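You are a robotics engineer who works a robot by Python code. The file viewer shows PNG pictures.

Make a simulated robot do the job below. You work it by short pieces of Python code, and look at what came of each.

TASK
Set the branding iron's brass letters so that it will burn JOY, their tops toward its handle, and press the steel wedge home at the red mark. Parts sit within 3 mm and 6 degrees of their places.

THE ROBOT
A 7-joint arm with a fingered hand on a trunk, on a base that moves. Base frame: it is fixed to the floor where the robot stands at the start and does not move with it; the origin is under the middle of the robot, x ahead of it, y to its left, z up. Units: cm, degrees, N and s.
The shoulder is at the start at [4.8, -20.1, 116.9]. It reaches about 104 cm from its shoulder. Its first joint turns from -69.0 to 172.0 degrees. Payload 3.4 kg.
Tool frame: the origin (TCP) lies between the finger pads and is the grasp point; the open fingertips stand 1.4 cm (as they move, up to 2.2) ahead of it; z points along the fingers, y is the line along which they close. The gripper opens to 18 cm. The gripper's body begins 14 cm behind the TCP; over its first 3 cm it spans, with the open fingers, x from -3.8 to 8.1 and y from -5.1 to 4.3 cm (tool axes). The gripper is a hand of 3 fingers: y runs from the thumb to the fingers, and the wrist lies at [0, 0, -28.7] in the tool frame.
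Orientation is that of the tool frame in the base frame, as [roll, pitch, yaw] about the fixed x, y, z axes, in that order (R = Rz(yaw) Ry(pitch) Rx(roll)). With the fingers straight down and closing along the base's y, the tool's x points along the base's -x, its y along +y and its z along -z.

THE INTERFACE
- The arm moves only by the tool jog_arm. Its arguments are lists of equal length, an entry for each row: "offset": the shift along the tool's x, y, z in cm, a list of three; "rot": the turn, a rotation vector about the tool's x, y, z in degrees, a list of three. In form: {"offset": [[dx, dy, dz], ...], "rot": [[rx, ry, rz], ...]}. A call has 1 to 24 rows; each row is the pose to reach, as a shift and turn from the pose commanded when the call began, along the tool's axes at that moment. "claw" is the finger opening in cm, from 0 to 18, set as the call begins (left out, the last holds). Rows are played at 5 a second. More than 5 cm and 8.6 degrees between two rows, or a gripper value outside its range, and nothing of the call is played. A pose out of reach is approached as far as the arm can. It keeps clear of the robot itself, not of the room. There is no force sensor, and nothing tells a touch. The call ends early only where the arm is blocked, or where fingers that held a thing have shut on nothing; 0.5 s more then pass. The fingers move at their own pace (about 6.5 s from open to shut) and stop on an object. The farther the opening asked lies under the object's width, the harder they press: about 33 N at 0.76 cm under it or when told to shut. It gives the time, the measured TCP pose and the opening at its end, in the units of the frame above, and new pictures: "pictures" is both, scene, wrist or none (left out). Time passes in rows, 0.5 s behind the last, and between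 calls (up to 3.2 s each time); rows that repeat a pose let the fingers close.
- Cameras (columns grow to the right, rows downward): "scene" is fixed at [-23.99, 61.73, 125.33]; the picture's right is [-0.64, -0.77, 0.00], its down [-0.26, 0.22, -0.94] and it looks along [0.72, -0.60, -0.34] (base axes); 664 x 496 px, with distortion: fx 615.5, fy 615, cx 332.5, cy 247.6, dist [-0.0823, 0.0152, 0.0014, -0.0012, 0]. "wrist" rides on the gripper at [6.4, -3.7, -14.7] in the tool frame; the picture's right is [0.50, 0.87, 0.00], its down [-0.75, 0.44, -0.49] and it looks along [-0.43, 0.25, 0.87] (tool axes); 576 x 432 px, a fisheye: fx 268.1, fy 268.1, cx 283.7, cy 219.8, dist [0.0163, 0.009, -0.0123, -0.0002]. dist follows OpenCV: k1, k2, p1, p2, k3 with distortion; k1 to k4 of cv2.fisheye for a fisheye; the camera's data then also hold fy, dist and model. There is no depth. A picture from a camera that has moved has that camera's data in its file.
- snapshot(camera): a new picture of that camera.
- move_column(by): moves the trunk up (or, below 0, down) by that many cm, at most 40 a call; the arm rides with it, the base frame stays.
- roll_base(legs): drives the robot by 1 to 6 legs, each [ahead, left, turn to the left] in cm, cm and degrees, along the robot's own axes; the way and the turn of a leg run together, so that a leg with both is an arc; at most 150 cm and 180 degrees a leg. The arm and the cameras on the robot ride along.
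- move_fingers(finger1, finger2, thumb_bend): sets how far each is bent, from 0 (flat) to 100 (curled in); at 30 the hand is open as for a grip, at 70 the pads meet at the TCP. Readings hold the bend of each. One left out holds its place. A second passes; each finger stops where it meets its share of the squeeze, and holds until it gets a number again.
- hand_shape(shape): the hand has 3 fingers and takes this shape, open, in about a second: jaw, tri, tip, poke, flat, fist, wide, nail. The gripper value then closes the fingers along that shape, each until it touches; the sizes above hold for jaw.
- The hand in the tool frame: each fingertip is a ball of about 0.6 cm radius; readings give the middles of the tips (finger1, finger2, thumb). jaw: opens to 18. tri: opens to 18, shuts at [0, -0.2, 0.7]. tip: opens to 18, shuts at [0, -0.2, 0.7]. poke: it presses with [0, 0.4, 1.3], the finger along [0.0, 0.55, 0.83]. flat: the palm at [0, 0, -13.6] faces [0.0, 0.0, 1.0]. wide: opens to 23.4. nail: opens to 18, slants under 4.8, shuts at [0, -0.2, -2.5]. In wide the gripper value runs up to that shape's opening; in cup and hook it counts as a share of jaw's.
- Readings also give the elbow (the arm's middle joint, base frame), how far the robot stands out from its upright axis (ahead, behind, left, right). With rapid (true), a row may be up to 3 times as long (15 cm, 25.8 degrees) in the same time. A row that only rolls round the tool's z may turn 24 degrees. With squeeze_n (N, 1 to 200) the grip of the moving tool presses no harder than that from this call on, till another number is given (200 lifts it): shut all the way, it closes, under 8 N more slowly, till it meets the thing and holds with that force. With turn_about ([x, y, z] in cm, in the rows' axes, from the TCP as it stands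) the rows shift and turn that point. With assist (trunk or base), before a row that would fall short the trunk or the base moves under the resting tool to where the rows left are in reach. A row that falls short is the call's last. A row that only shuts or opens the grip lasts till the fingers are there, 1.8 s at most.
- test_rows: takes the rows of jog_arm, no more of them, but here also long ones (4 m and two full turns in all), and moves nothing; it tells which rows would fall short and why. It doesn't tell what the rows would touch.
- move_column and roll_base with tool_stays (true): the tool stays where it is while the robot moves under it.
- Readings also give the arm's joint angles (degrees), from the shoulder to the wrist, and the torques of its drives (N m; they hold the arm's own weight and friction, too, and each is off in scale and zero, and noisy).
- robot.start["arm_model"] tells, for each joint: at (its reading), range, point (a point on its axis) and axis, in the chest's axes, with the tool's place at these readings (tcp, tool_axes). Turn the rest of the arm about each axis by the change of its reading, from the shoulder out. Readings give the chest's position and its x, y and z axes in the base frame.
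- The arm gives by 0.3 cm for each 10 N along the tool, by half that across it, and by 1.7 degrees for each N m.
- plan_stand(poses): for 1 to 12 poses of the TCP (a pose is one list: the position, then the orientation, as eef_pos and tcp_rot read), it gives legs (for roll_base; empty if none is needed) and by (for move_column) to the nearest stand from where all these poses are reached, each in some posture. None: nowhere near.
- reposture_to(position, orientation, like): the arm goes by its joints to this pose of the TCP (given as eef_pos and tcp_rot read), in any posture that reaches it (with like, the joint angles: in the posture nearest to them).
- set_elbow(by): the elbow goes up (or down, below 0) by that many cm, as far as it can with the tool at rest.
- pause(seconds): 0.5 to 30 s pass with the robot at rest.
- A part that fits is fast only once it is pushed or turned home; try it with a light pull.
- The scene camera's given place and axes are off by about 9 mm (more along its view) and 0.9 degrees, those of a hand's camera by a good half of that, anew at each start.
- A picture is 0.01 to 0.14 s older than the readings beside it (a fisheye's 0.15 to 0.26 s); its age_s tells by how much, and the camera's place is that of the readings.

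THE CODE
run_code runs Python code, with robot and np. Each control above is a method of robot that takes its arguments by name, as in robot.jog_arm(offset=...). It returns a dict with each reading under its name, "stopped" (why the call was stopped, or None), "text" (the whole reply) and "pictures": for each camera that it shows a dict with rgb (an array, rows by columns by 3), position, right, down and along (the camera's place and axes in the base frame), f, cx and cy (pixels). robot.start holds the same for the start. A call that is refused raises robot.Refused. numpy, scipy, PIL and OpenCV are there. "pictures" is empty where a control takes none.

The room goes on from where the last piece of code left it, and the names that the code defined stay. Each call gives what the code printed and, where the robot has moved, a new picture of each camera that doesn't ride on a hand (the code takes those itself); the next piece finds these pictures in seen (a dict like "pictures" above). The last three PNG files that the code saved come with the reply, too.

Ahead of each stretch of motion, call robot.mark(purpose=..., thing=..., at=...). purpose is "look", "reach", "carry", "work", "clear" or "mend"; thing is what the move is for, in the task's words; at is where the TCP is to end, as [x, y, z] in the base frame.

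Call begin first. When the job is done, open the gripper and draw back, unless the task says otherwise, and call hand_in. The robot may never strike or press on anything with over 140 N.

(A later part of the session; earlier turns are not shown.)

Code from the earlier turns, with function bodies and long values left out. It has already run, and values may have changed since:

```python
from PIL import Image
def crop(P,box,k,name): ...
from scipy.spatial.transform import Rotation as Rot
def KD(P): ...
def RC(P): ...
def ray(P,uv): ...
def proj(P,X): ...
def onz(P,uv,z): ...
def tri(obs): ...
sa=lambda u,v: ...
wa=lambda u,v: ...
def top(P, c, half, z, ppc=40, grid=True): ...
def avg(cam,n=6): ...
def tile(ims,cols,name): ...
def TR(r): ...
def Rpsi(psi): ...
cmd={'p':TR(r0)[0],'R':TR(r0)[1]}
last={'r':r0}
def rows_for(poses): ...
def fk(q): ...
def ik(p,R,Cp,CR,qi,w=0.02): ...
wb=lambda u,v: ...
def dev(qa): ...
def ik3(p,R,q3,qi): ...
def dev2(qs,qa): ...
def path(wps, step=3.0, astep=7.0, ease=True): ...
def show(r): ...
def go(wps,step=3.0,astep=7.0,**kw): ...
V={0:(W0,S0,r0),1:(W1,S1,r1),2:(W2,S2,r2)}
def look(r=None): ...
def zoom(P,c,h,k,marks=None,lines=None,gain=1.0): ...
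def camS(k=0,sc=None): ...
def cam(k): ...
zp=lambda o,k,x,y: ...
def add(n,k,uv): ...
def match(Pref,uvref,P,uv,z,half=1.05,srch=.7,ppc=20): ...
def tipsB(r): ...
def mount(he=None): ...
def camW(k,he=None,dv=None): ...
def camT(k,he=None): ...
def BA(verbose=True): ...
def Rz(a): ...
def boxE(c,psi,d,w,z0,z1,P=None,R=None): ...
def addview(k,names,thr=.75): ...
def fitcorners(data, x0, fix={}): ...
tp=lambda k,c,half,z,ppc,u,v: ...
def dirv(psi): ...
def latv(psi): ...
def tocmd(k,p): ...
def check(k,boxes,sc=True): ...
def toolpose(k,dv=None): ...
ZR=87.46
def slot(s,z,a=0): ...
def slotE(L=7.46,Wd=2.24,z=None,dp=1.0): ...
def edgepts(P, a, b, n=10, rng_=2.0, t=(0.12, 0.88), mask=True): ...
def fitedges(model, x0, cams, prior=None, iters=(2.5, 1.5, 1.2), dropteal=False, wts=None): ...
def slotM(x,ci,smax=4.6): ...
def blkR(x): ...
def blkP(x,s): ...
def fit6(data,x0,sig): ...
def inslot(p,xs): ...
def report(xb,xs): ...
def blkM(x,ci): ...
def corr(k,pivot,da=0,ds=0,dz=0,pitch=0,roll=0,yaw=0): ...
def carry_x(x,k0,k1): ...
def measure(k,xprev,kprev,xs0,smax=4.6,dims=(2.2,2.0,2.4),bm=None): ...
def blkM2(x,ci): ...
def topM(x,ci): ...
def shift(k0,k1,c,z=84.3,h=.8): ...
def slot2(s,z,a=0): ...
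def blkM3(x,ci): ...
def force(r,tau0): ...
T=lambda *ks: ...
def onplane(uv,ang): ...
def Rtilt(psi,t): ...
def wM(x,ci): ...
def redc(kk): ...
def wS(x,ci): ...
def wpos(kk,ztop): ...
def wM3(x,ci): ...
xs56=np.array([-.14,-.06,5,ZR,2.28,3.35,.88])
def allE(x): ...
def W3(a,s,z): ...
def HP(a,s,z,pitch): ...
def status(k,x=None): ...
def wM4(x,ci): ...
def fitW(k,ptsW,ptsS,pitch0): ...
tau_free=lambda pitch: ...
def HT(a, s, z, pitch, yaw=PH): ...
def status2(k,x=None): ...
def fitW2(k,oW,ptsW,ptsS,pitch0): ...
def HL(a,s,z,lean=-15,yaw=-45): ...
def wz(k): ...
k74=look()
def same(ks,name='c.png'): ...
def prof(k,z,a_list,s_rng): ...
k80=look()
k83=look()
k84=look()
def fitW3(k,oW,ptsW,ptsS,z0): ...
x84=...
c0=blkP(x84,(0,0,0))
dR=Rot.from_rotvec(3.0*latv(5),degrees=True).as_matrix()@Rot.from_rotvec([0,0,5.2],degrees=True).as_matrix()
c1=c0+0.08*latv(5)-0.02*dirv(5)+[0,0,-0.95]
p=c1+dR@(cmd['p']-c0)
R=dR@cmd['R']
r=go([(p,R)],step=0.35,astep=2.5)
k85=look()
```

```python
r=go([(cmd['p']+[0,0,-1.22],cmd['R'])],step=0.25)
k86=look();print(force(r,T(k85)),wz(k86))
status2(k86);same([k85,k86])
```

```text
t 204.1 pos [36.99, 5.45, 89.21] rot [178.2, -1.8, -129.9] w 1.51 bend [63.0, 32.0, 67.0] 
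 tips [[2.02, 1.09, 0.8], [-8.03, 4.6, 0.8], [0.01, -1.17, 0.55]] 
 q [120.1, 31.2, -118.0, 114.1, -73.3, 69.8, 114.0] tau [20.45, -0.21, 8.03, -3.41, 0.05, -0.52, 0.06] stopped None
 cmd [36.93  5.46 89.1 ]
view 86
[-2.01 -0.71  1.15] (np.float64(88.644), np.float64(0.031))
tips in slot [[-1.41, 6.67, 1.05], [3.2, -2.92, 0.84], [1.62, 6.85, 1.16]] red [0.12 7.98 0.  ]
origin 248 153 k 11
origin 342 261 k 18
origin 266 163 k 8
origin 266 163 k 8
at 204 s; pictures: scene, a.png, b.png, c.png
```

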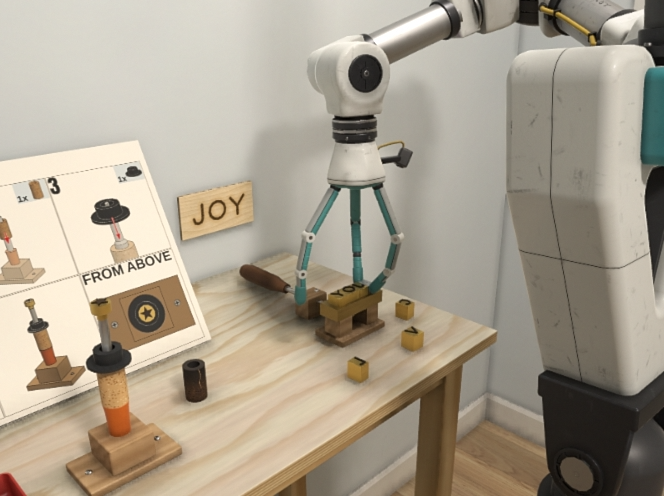

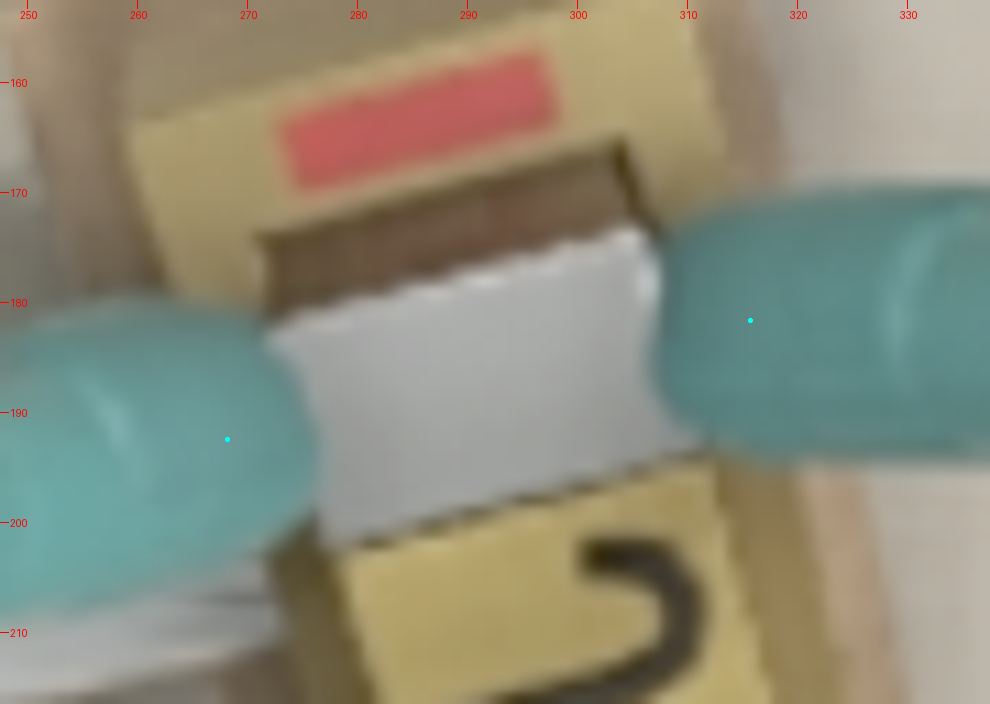

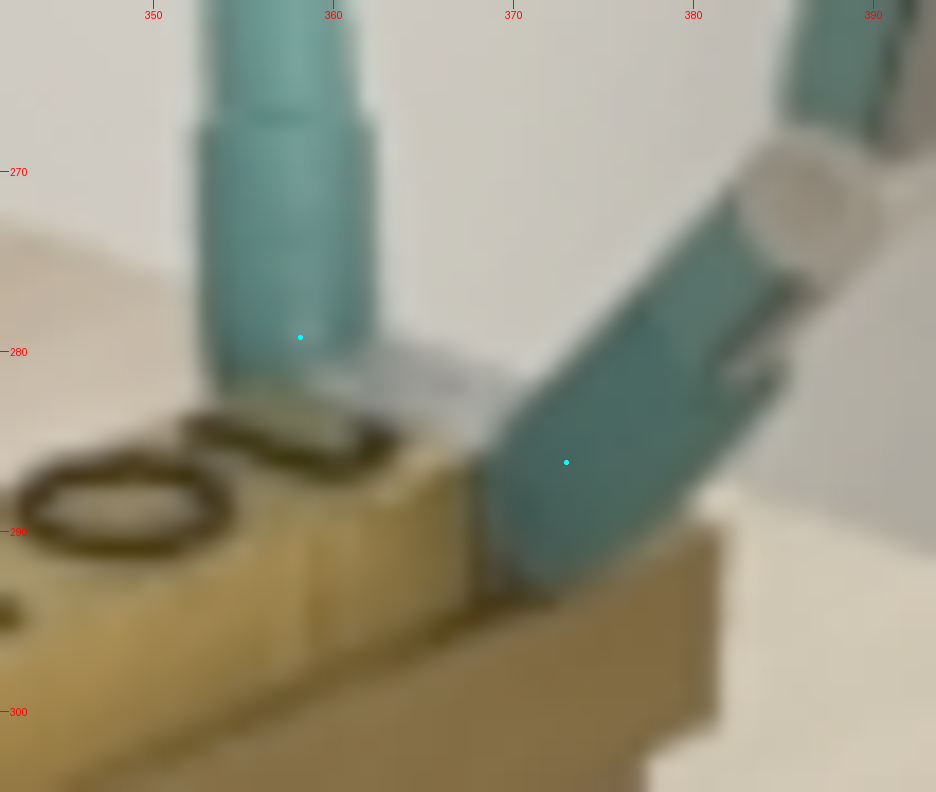

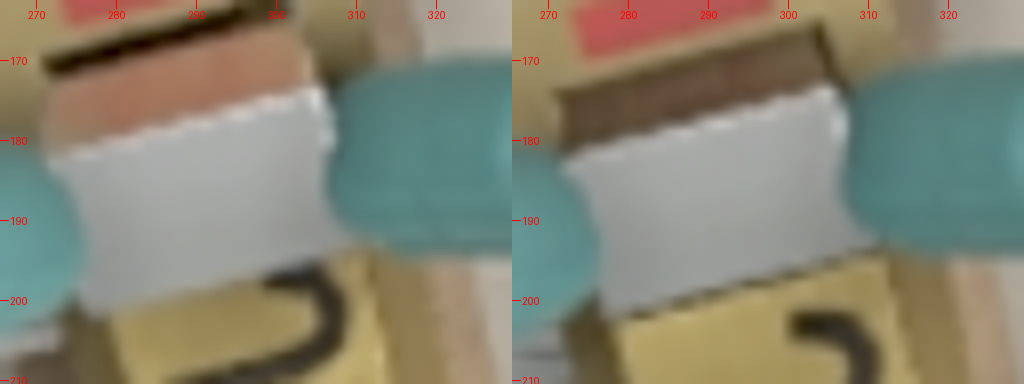

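```python
thT=np.array([0,-1.8,0.72])
p,R=HL(-0.1,6.70,2.0,-13,-42)
robot.mark(purpose='reach',thing='steel wedge',at=p.round(2).tolist())
r=robot.move_fingers(finger1=58,thumb_bend=65);last['r']=r;show(r)
r=go([(cmd['p']+[0,0,1.1],cmd['R']),(p,R)],step=0.7,astep=5,squeeze_n=200)
r=robot.pause(seconds=0.5);last['r']=r
k87=look();print(wz(k87))
status2(k87)
```

```text
t 204.9 pos [37.07, 5.55, 89.12] rot [178.2, -1.8, -129.9] w 3.27 bend [57.0, 32.0, 64.0] 
 tips [[3.11, 1.77, 0.81], [-8.03, 4.6, 0.8], [-0.02, -1.78, 0.73]] 
 q [120.1, 31.2, -118.0, 114.1, -73.3, 69.8, 114.0] tau [20.77, 0.02, 7.97, -2.32, 0.62, -0.2, 0.04] stopped None
t 206.7 pos [34.72, 5.84, 89.66] rot [-167.1, 0.0, -132.0] w 3.21 bend [57.0, 32.0, 65.0] 
 tips [[3.11, 1.77, 0.81], [-8.03, 4.6, 0.8], [-0.02, -1.78, 0.73]] 
 q [127.3, 20.4, -119.1, 122.9, -81.9, 70.4, 136.2] tau [19.3, 1.98, 7.03, -2.75, 0.48, -0.02, 0.0] stopped None
 cmd [34.74  5.92 89.73]
view 87
(np.float64(88.617), np.float64(0.042))
tips in slot [[-4.75, 6.43, 1.04], [1.5, -3.19, 0.42], [-0.12, 6.81, 1.92]] red [0.11 7.94 0.  ]
origin 219 151 k 11
origin 342 261 k 18
at 207 s; pictures: scene, a.png, b.png
```

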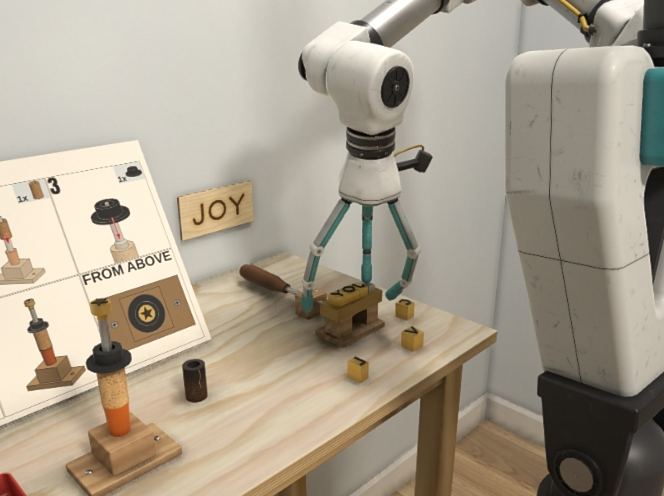

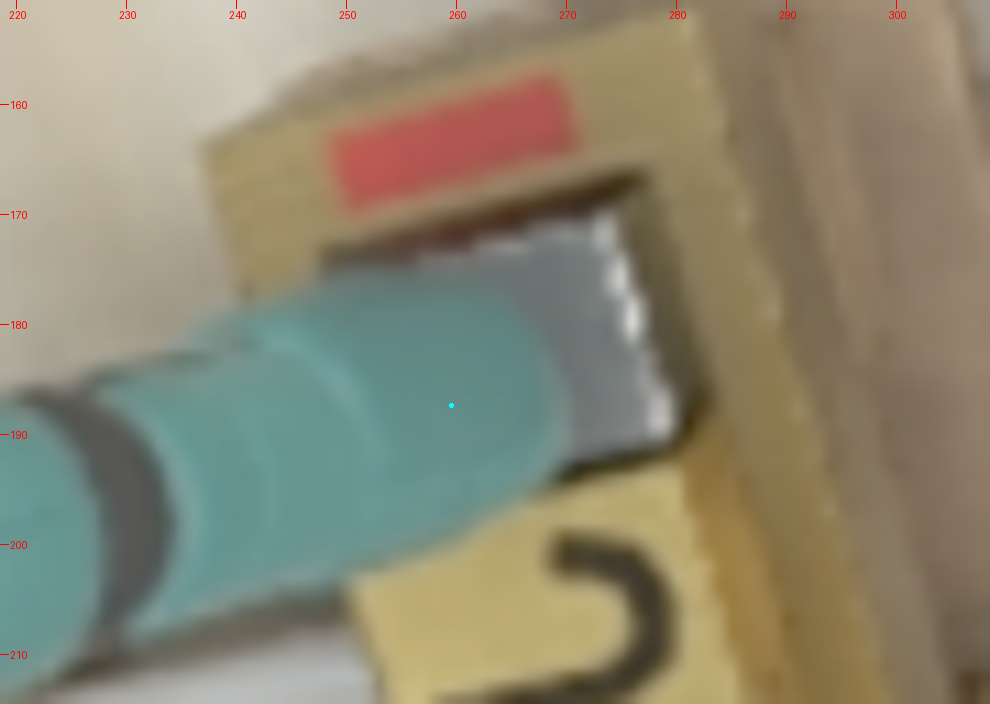

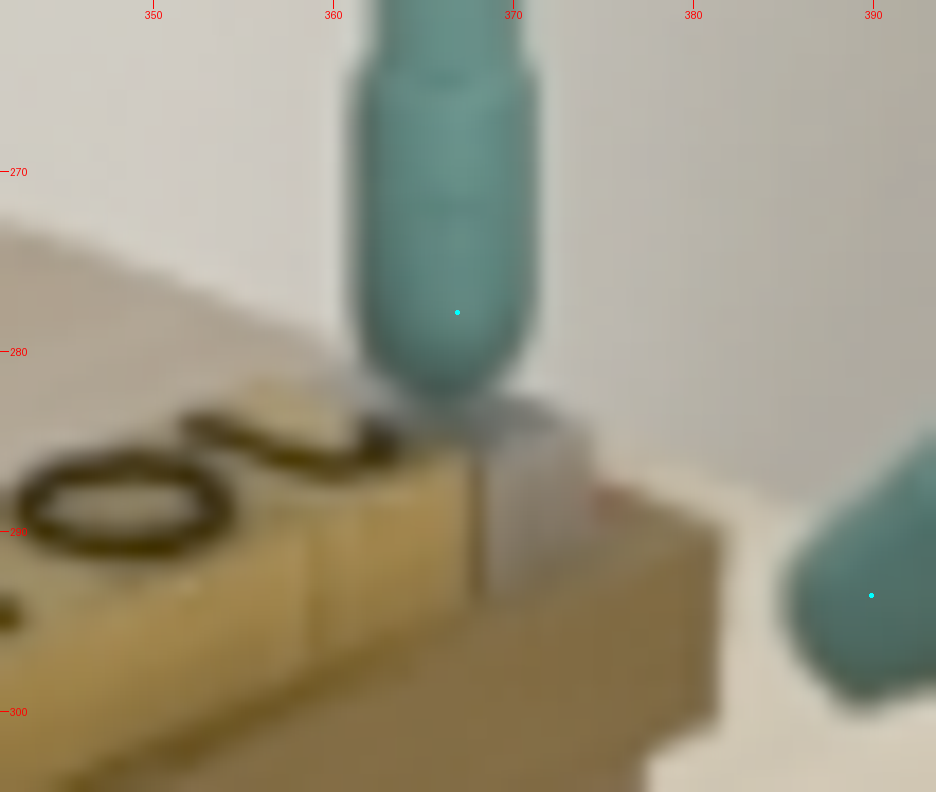

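```python
p0=cmd['p']+0.1*dirv(5);R=cmd['R']
robot.mark(purpose='work',thing='steel wedge',at=(p0-[0,0,1.5]).round(2).tolist())
r=go([(p0-[0,0,0.33],R)],step=0.2)
k88=look();print(force(r,T(k87)),wz(k88))
r=go([(p0-[0,0,1.6],R)],step=0.3)
r=robot.pause(seconds=0.5);last['r']=r
k89=look();print(force(r,T(k87)),wz(k89))
status2(k89)
tile([zoom(camS(k),(370,287),(9,9),20,gain=1.4) for k in (72,73,87,88,89)],5,'c.png')
```

```text
t 207.8 pos [34.83, 5.91, 89.51] rot [-166.9, 0.0, -131.9] w 3.21 bend [57.0, 32.0, 65.0] 
 tips [[3.11, 1.77, 0.81], [-8.03, 4.6, 0.8], [-0.02, -1.78, 0.73]] 
 q [127.1, 20.3, -119.2, 122.8, -82.1, 70.4, 136.1] tau [17.77, 1.0, 6.24, -3.57, 0.11, -0.52, 0.05] stopped None
 cmd [34.84  5.93 89.4 ]
view 88
[-1.12 -1.01  3.24] (np.float64(88.5), np.float64(0.069))
t 209.1 pos [34.77, 5.83, 89.48] rot [-165.7, 0.2, -132.1] w 3.18 bend [57.0, 32.0, 65.0] 
 tips [[3.11, 1.77, 0.81], [-8.03, 4.6, 0.8], [-0.01, -1.69, 0.69]] 
 q [126.9, 19.2, -119.4, 122.5, -83.0, 70.8, 137.4] tau [7.71, -1.38, -0.43, -1.63, -0.53, -3.3, 0.0] stopped None
 cmd [34.84  5.93 88.13]
view 89
[-3.31 -4.42 37.04] (np.float64(88.424), np.float64(0.033))
tips in slot [[-4.62, 6.35, 0.84], [1.67, -3.24, 0.18], [-0.03, 6.62, 1.75]] red [0.15 7.93 0.  ]
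origin 221 151 k 11
origin 342 261 k 18
origin 361 278 k 20
origin 361 278 k 20
origin 361 278 k 20
origin 361 278 k 20
origin 361 278 k 20
at 210 s; pictures: scene, a.png, b.png, c.png
```

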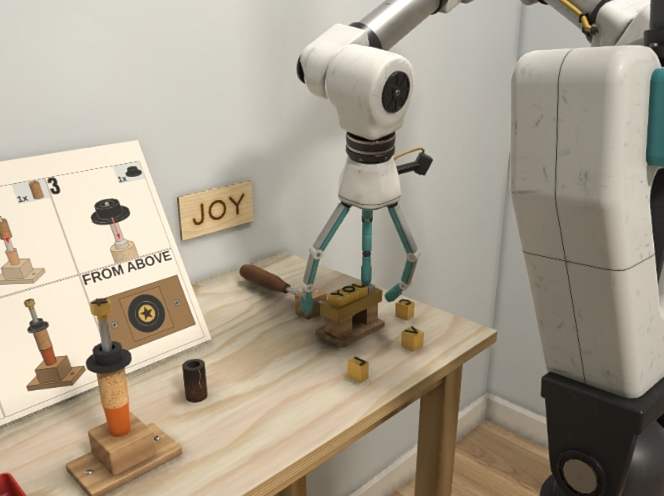

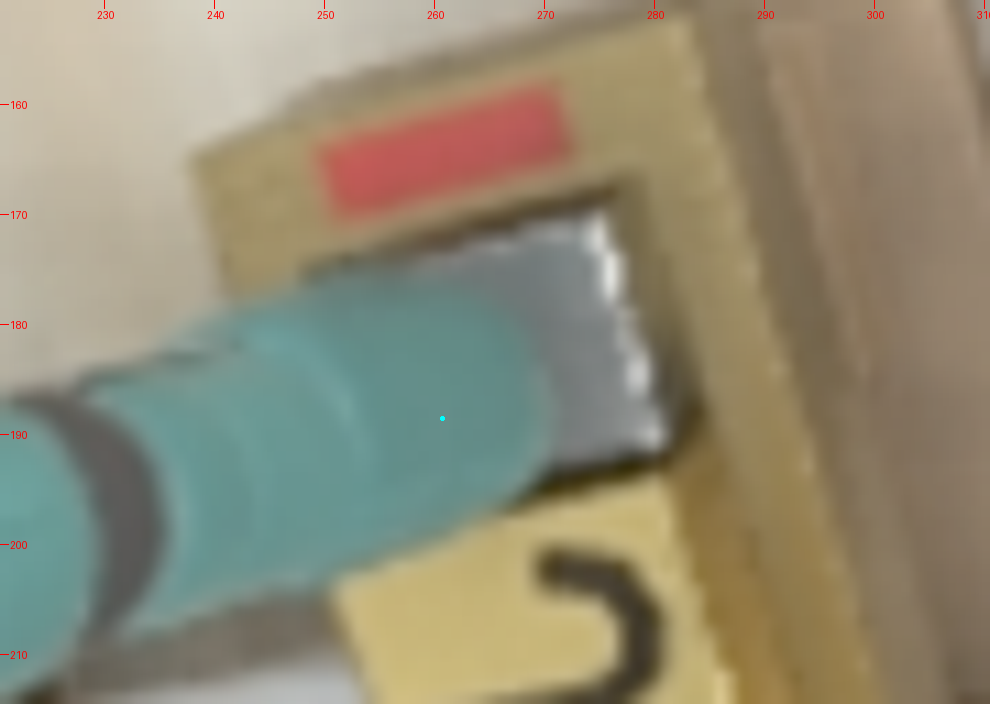

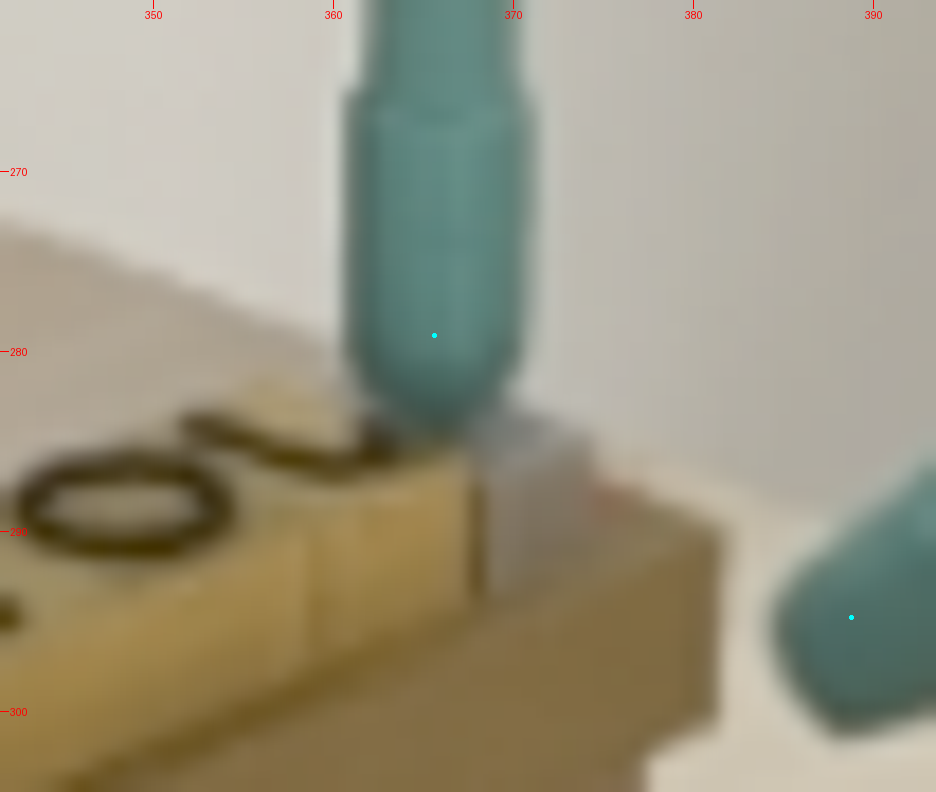

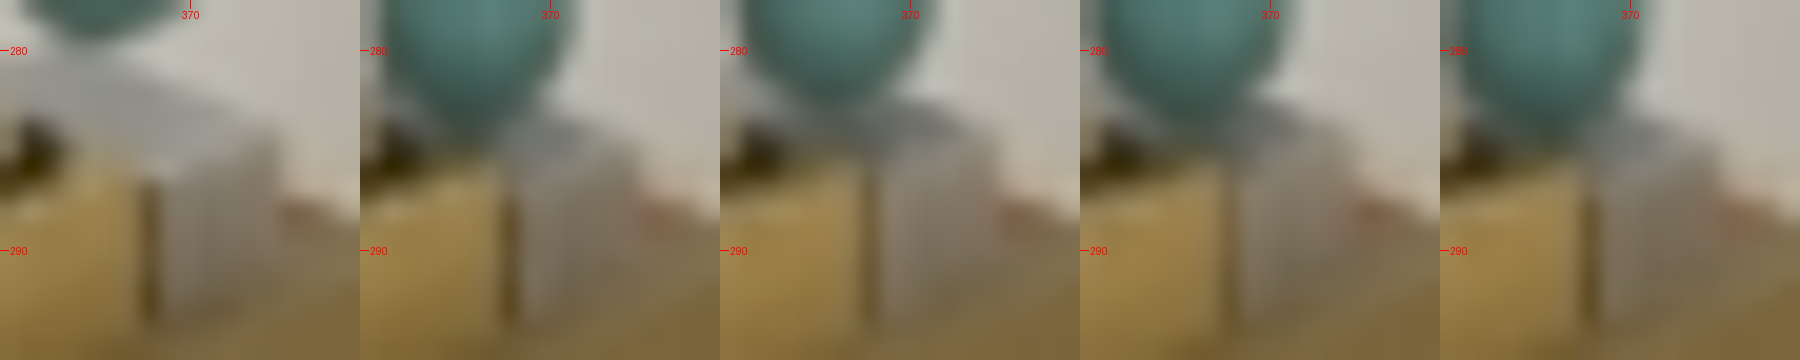

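```python
p,R=HT(1.86,6.82,0.88,-0.5,-32.5)
robot.mark(purpose='reach',thing='steel wedge',at=p.round(2).tolist())
r=go([HL(0,6.70,2.2,-13,-42),HT(1.9,6.82,2.2,-0.5,-32.5),(p,R,0.45)],step=0.7,astep=5,squeeze_n=1.5)
r=robot.pause(seconds=0.5);last['r']=r;show(r)
k90=look();print(force(r,T(k74,k80)),wz(k90))
status2(k90)
```

```text
t 212.1 pos [36.64, 5.64, 89.05] rot [-179.8, 0.5, -122.7] w 3.25 bend [57.0, 32.0, 64.0] 
 tips [[3.11, 1.77, 0.81], [-8.03, 4.6, 0.8], [-0.03, -1.83, 0.69]] 
 q [120.9, 31.3, -117.7, 117.1, -76.6, 68.5, 110.6] tau [19.49, 0.39, 7.58, -2.14, 0.5, -0.32, 0.09] stopped None
 cmd [36.6   5.65 89.02]
t 212.6 pos [36.63, 5.63, 89.03] rot [-179.8, 0.5, -122.7] w 3.25 bend [57.0, 32.0, 64.0] 
 tips [[3.11, 1.77, 0.81], [-8.03, 4.6, 0.8], [-0.03, -1.83, 0.69]] 
 q [120.9, 31.3, -117.7, 117.1, -76.6, 68.5, 110.6] tau [19.8, 0.48, 7.84, -2.46, 0.57, -0.23, 0.03] stopped None
view 90
[ 0.04 -0.26 -0.07] (np.float64(88.412), np.float64(0.022))
tips in slot [[-2.82, 7.18, 0.73], [1.76, -3.37, 0.82], [1.95, 6.89, 0.89]] red [0.12 7.8  0.  ]
origin 246 152 k 11
origin 342 261 k 18
at 213 s; pictures: scene, a.png, b.png
```

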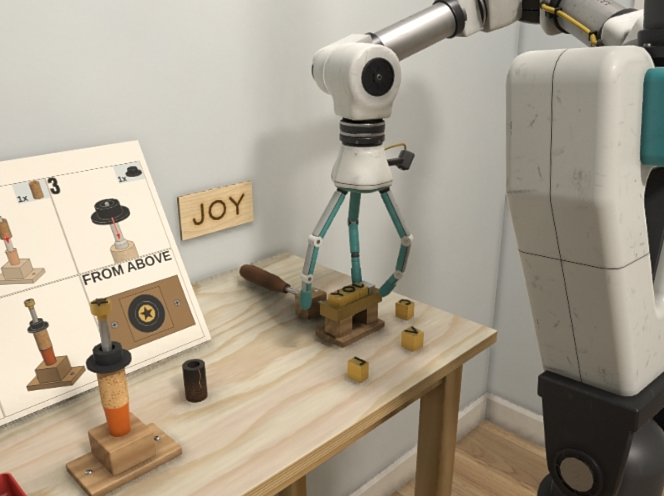

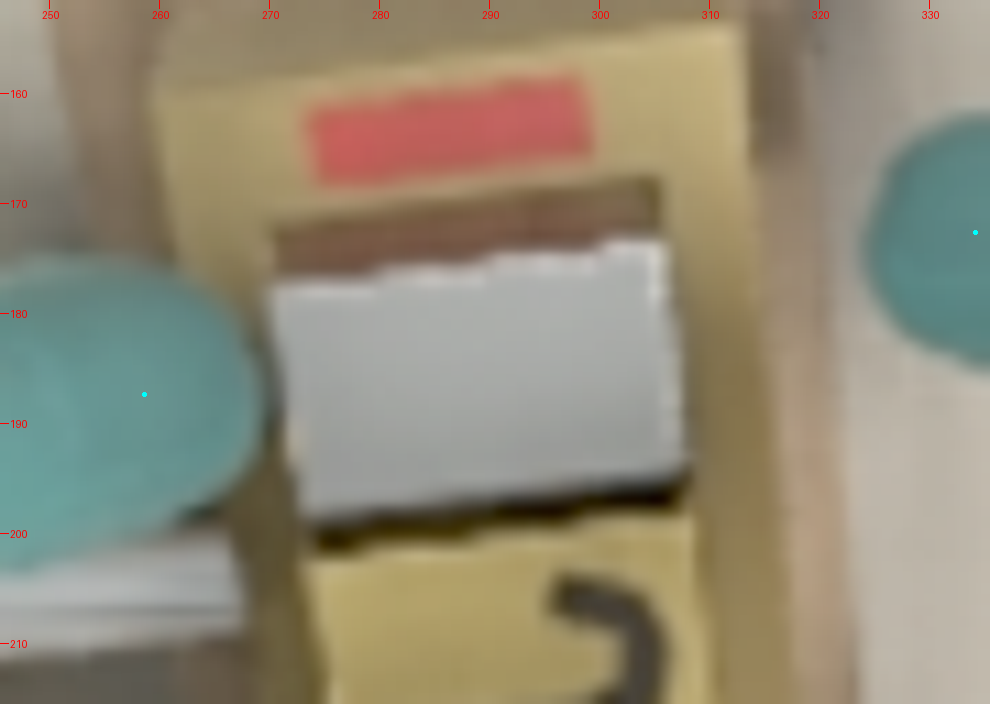

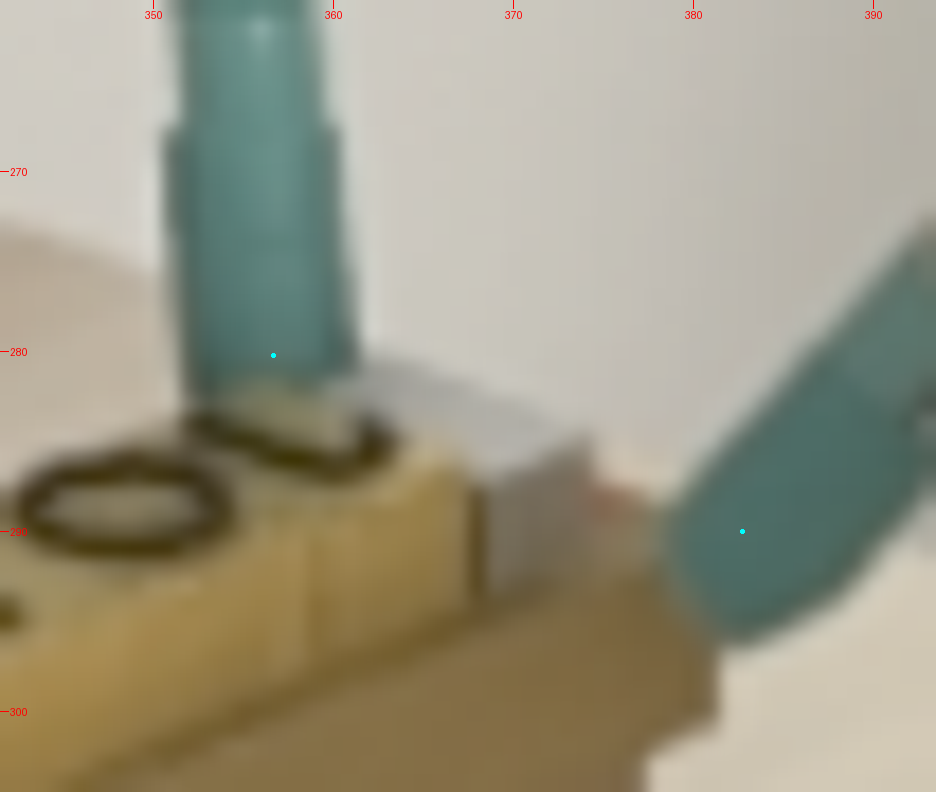

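```python
r=robot.move_fingers(finger1=64,thumb_bend=66.8);last['r']=r;show(r)
r=robot.pause(seconds=0.5);last['r']=r;show(r)
k91=look();print(force(r,T(k90)),wz(k91))
status2(k91)
```

```text
t 213.6 pos [36.65, 5.62, 89.04] rot [-179.7, 0.5, -122.7] w 2.75 bend [59.0, 32.0, 65.0] 
 tips [[2.63, 1.6, 0.79], [-8.03, 4.6, 0.8], [-0.01, -1.66, 0.73]] 
 q [120.9, 31.4, -117.7, 117.1, -76.7, 68.5, 110.6] tau [19.76, -0.06, 7.64, -2.07, 0.71, -0.25, 0.04] stopped None
t 214.1 pos [36.65, 5.62, 89.04] rot [-179.7, 0.5, -122.7] w 2.48 bend [60.0, 32.0, 65.0] 
 tips [[2.54, 1.37, 0.83], [-8.03, 4.6, 0.8], [-0.01, -1.66, 0.73]] 
 q [120.9, 31.4, -117.7, 117.1, -76.7, 68.5, 110.6] tau [19.46, -0.48, 7.62, -2.04, 0.72, -0.22, 0.04] stopped None
view 91
[ 0.76 -0.17  0.79] (np.float64(88.408), np.float64(0.023))
tips in slot [[-2.13, 6.98, 0.72], [1.78, -3.36, 0.83], [1.82, 6.82, 0.86]] red [0.11 7.78 0.  ]
origin 246 152 k 11
origin 342 261 k 18
at 214 s; pictures: scene, a.png, b.png
```

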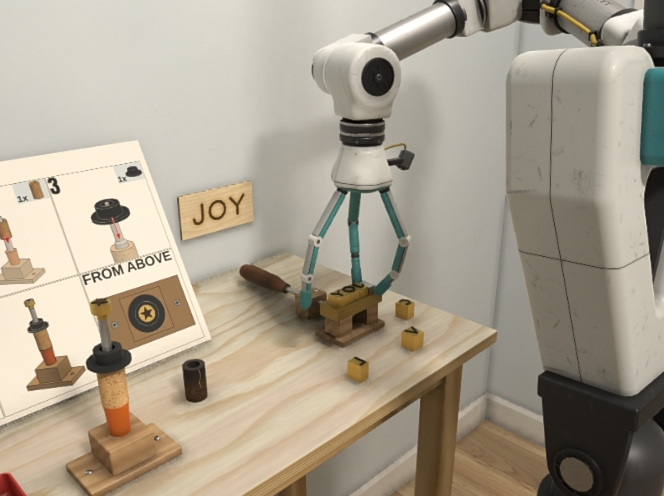

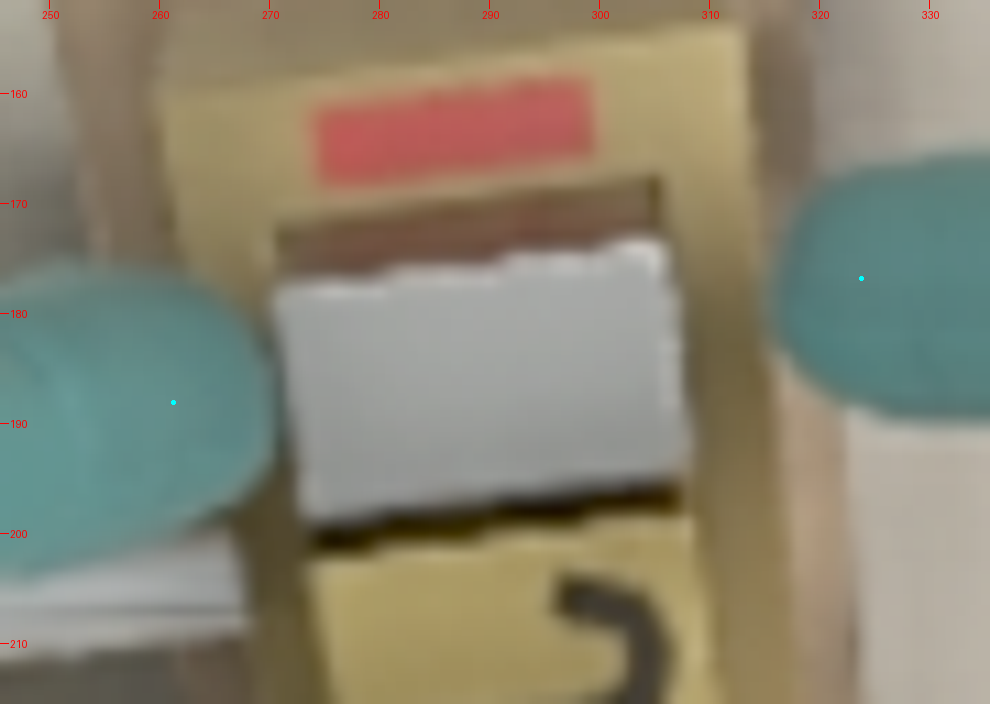

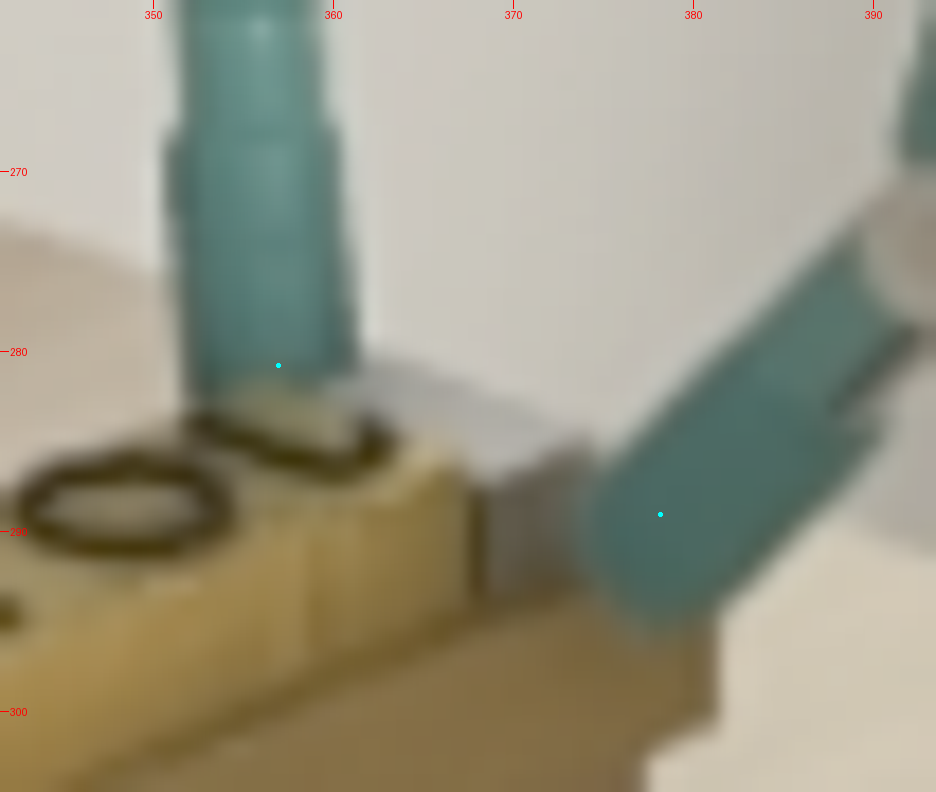

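```python
r=robot.pause(seconds=1.5);last['r']=r;show(r)
k92=look();print(force(r,T(k90)),wz(k92))
status2(k92)
```

```text
t 215.6 pos [36.62, 5.62, 89.06] rot [-179.7, 0.4, -122.6] w 2.16 bend [62.0, 32.0, 65.0] 
 tips [[2.07, 1.2, 0.75], [-8.03, 4.6, 0.8], [-0.01, -1.66, 0.73]] 
 q [120.9, 31.3, -117.7, 117.1, -76.6, 68.5, 110.6] tau [19.64, -0.19, 7.53, -2.54, 0.55, -0.23, 0.03] stopped None
view 92
[ 0.04 -0.04  0.8 ] (np.float64(88.406), np.float64(0.022))
tips in slot [[-1.74, 6.72, 0.83], [1.73, -3.36, 0.83], [1.79, 6.81, 0.88]] red [0.11 7.78 0.  ]
origin 245 152 k 11
origin 342 261 k 18
at 216 s; pictures: scene, a.png, b.png
```

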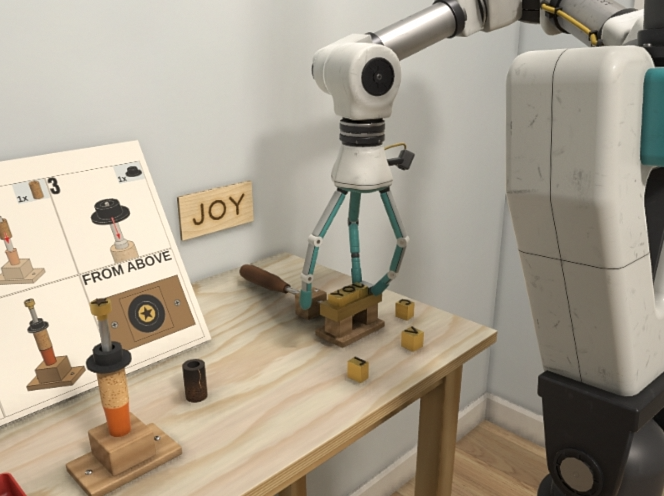

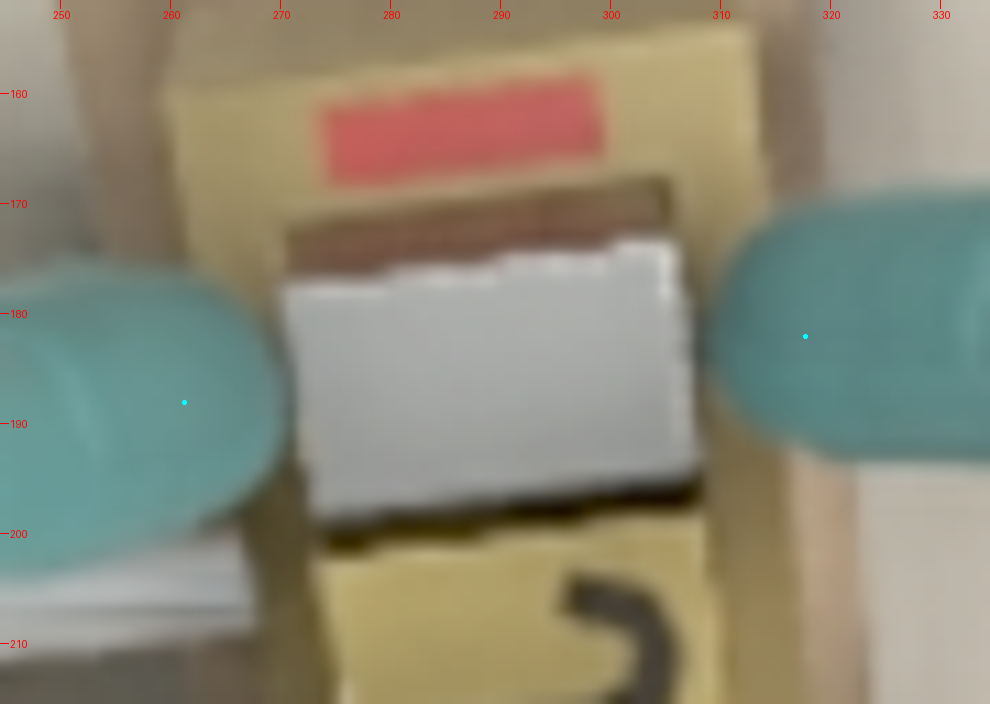

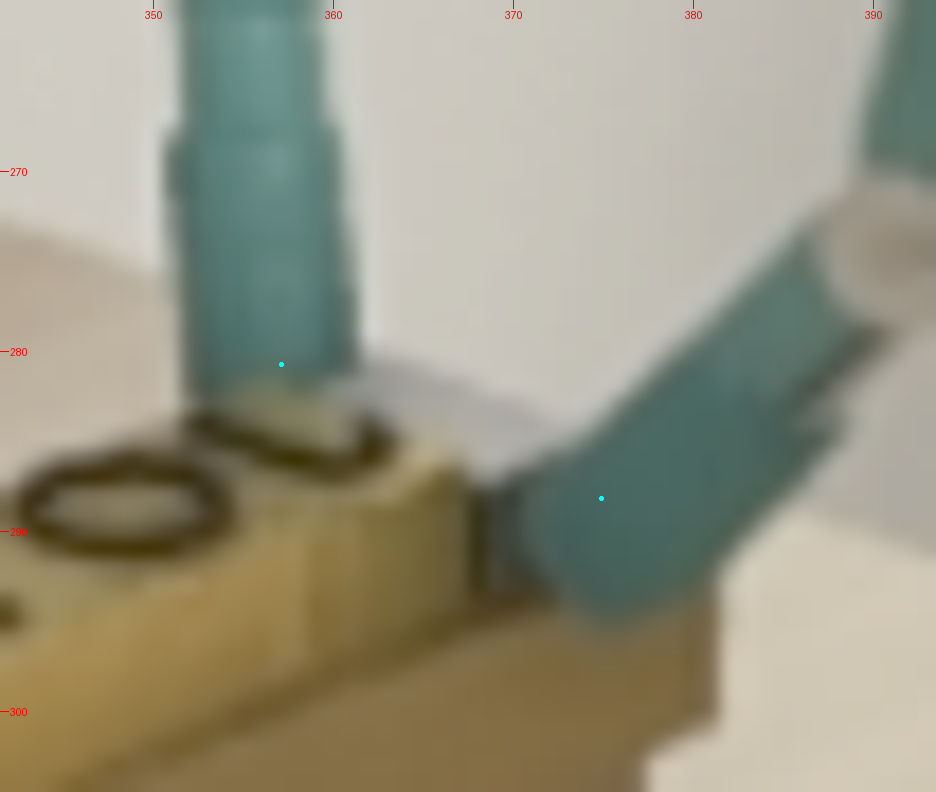

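```python
p=cmd['p']+[0,0,0.35]
robot.mark(purpose='work',thing='steel wedge',at=p.round(2).tolist())
r=go([(p,cmd['R'])],step=0.05)
k93=look();print(force(r,T(k90)),wz(k93))
status2(k93)
```

```text
t 217.4 pos [36.6, 5.67, 89.37] rot [-179.7, 0.4, -122.8] w 1.89 bend [63.0, 32.0, 65.0] 
 tips [[2.0, 1.27, 0.73], [-8.03, 4.6, 0.8], [0.06, -1.62, 0.66]] 
 q [121.1, 31.4, -117.4, 117.1, -76.3, 68.8, 110.6] tau [20.35, -0.38, 8.09, -2.22, 0.71, -0.16, 0.07] stopped None
 cmd [36.6   5.65 89.37]
view 93
[ 0.43  0.12 -0.99] (np.float64(88.432), np.float64(0.034))
tips in slot [[-1.77, 6.56, 1.16], [1.75, -3.41, 1.14], [1.7, 6.8, 1.26]] red [0.06 7.84 0.  ]
origin 244 149 k 11
origin 342 261 k 18
at 217 s; pictures: scene, a.png, b.png
```

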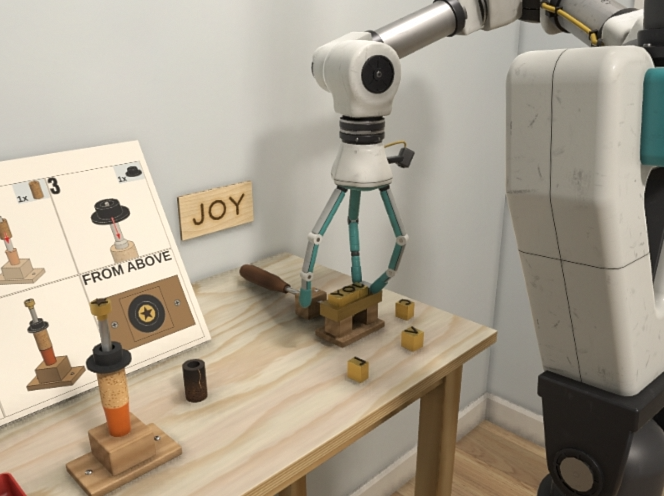

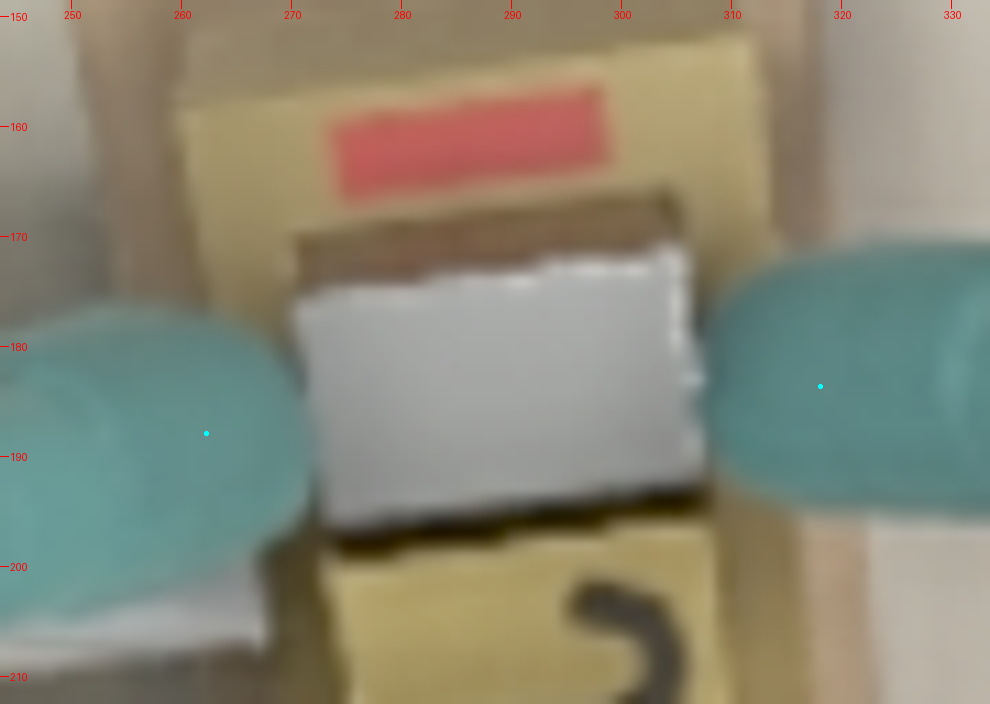

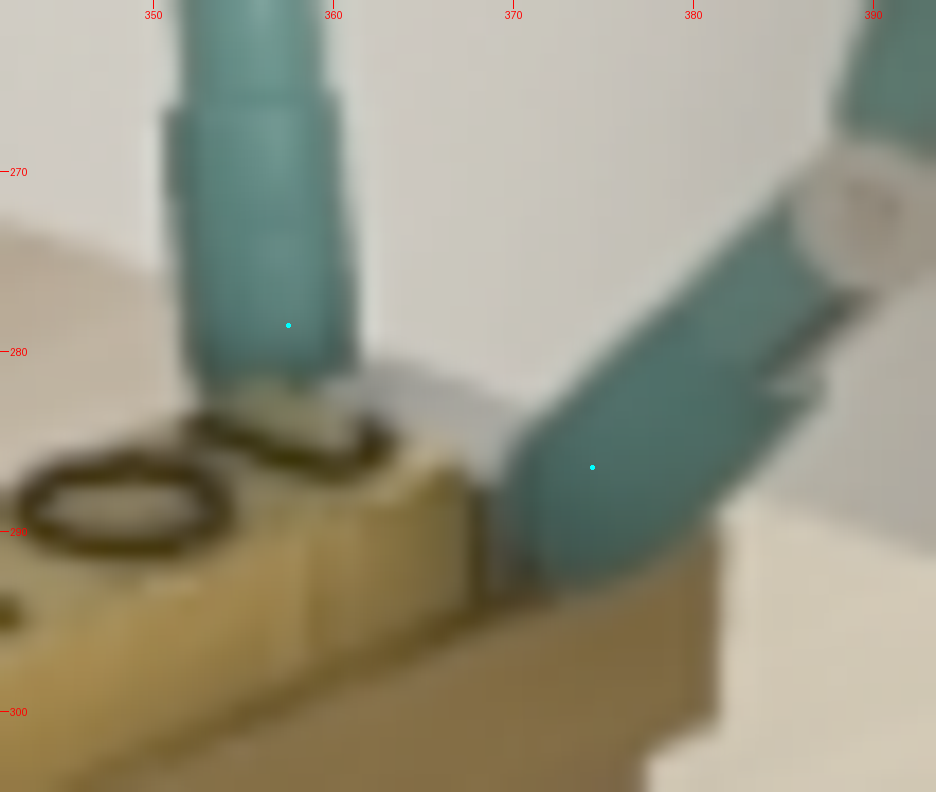

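```python
p=cmd['p']+[0,0,12]
robot.mark(purpose='clear',thing='steel wedge',at=p.round(2).tolist())
r=go([(cmd['p']+[0,0,1.2],cmd['R'],0.6),(p,cmd['R'])],step=2.5)
r=robot.hand_shape(shape='jaw');last['r']=r;show(r)
k94=look();print(wz(k94))
off=np.r_[redc(k94),ZR]-W3(0.05,7.82,0);Q=dict(cam(k94));Q['position']=Q['position']-off
top(Q,(38,7.6),(7,7),88.7,65,False).save('a.png')
tile([zoom(camS(k),(355,292),(34,22),10,gain=1.4) for k in (72,94)],1,'b.png')
tile([Image.fromarray(V[k][1]['rgb']).crop((0,130,520,496)).resize((936,659),Image.LANCZOS) for k in (0,k94)],1,'c.png')
```

```text
t 219.2 pos [36.57, 5.6, 101.32] rot [-179.8, 0.5, -122.8] w 1.85 bend [63.0, 32.0, 66.0] 
 tips [[1.82, 1.2, 0.85], [-8.03, 4.6, 0.8], [0.06, -1.62, 0.66]] 
 q [130.7, 33.9, -110.5, 113.9, -63.7, 79.4, 104.9] tau [19.04, -1.07, 7.87, -4.57, 0.69, -0.16, -0.01] stopped None
 cmd [ 36.6    5.65 101.37]
t 220.1 pos [36.58, 5.59, 101.29] rot [-179.8, 0.4, -122.8] w 17.97 bend [30.0, 30.0, 30.0] 
 tips [[8.34, 4.75, 0.71], [-8.3, 4.78, 0.72], [-0.01, -9.62, 0.67]] 
 q [130.7, 33.8, -110.5, 113.8, -63.7, 79.4, 104.9] tau [18.59, -1.12, 7.72, -4.27, 0.59, -0.23, 0.05] stopped None
view 94
(np.float64(88.403), np.float64(0.022))
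origin 321 270 k 10
origin 321 270 k 10
at 220 s; pictures: scene, a.png, b.png, c.png
```

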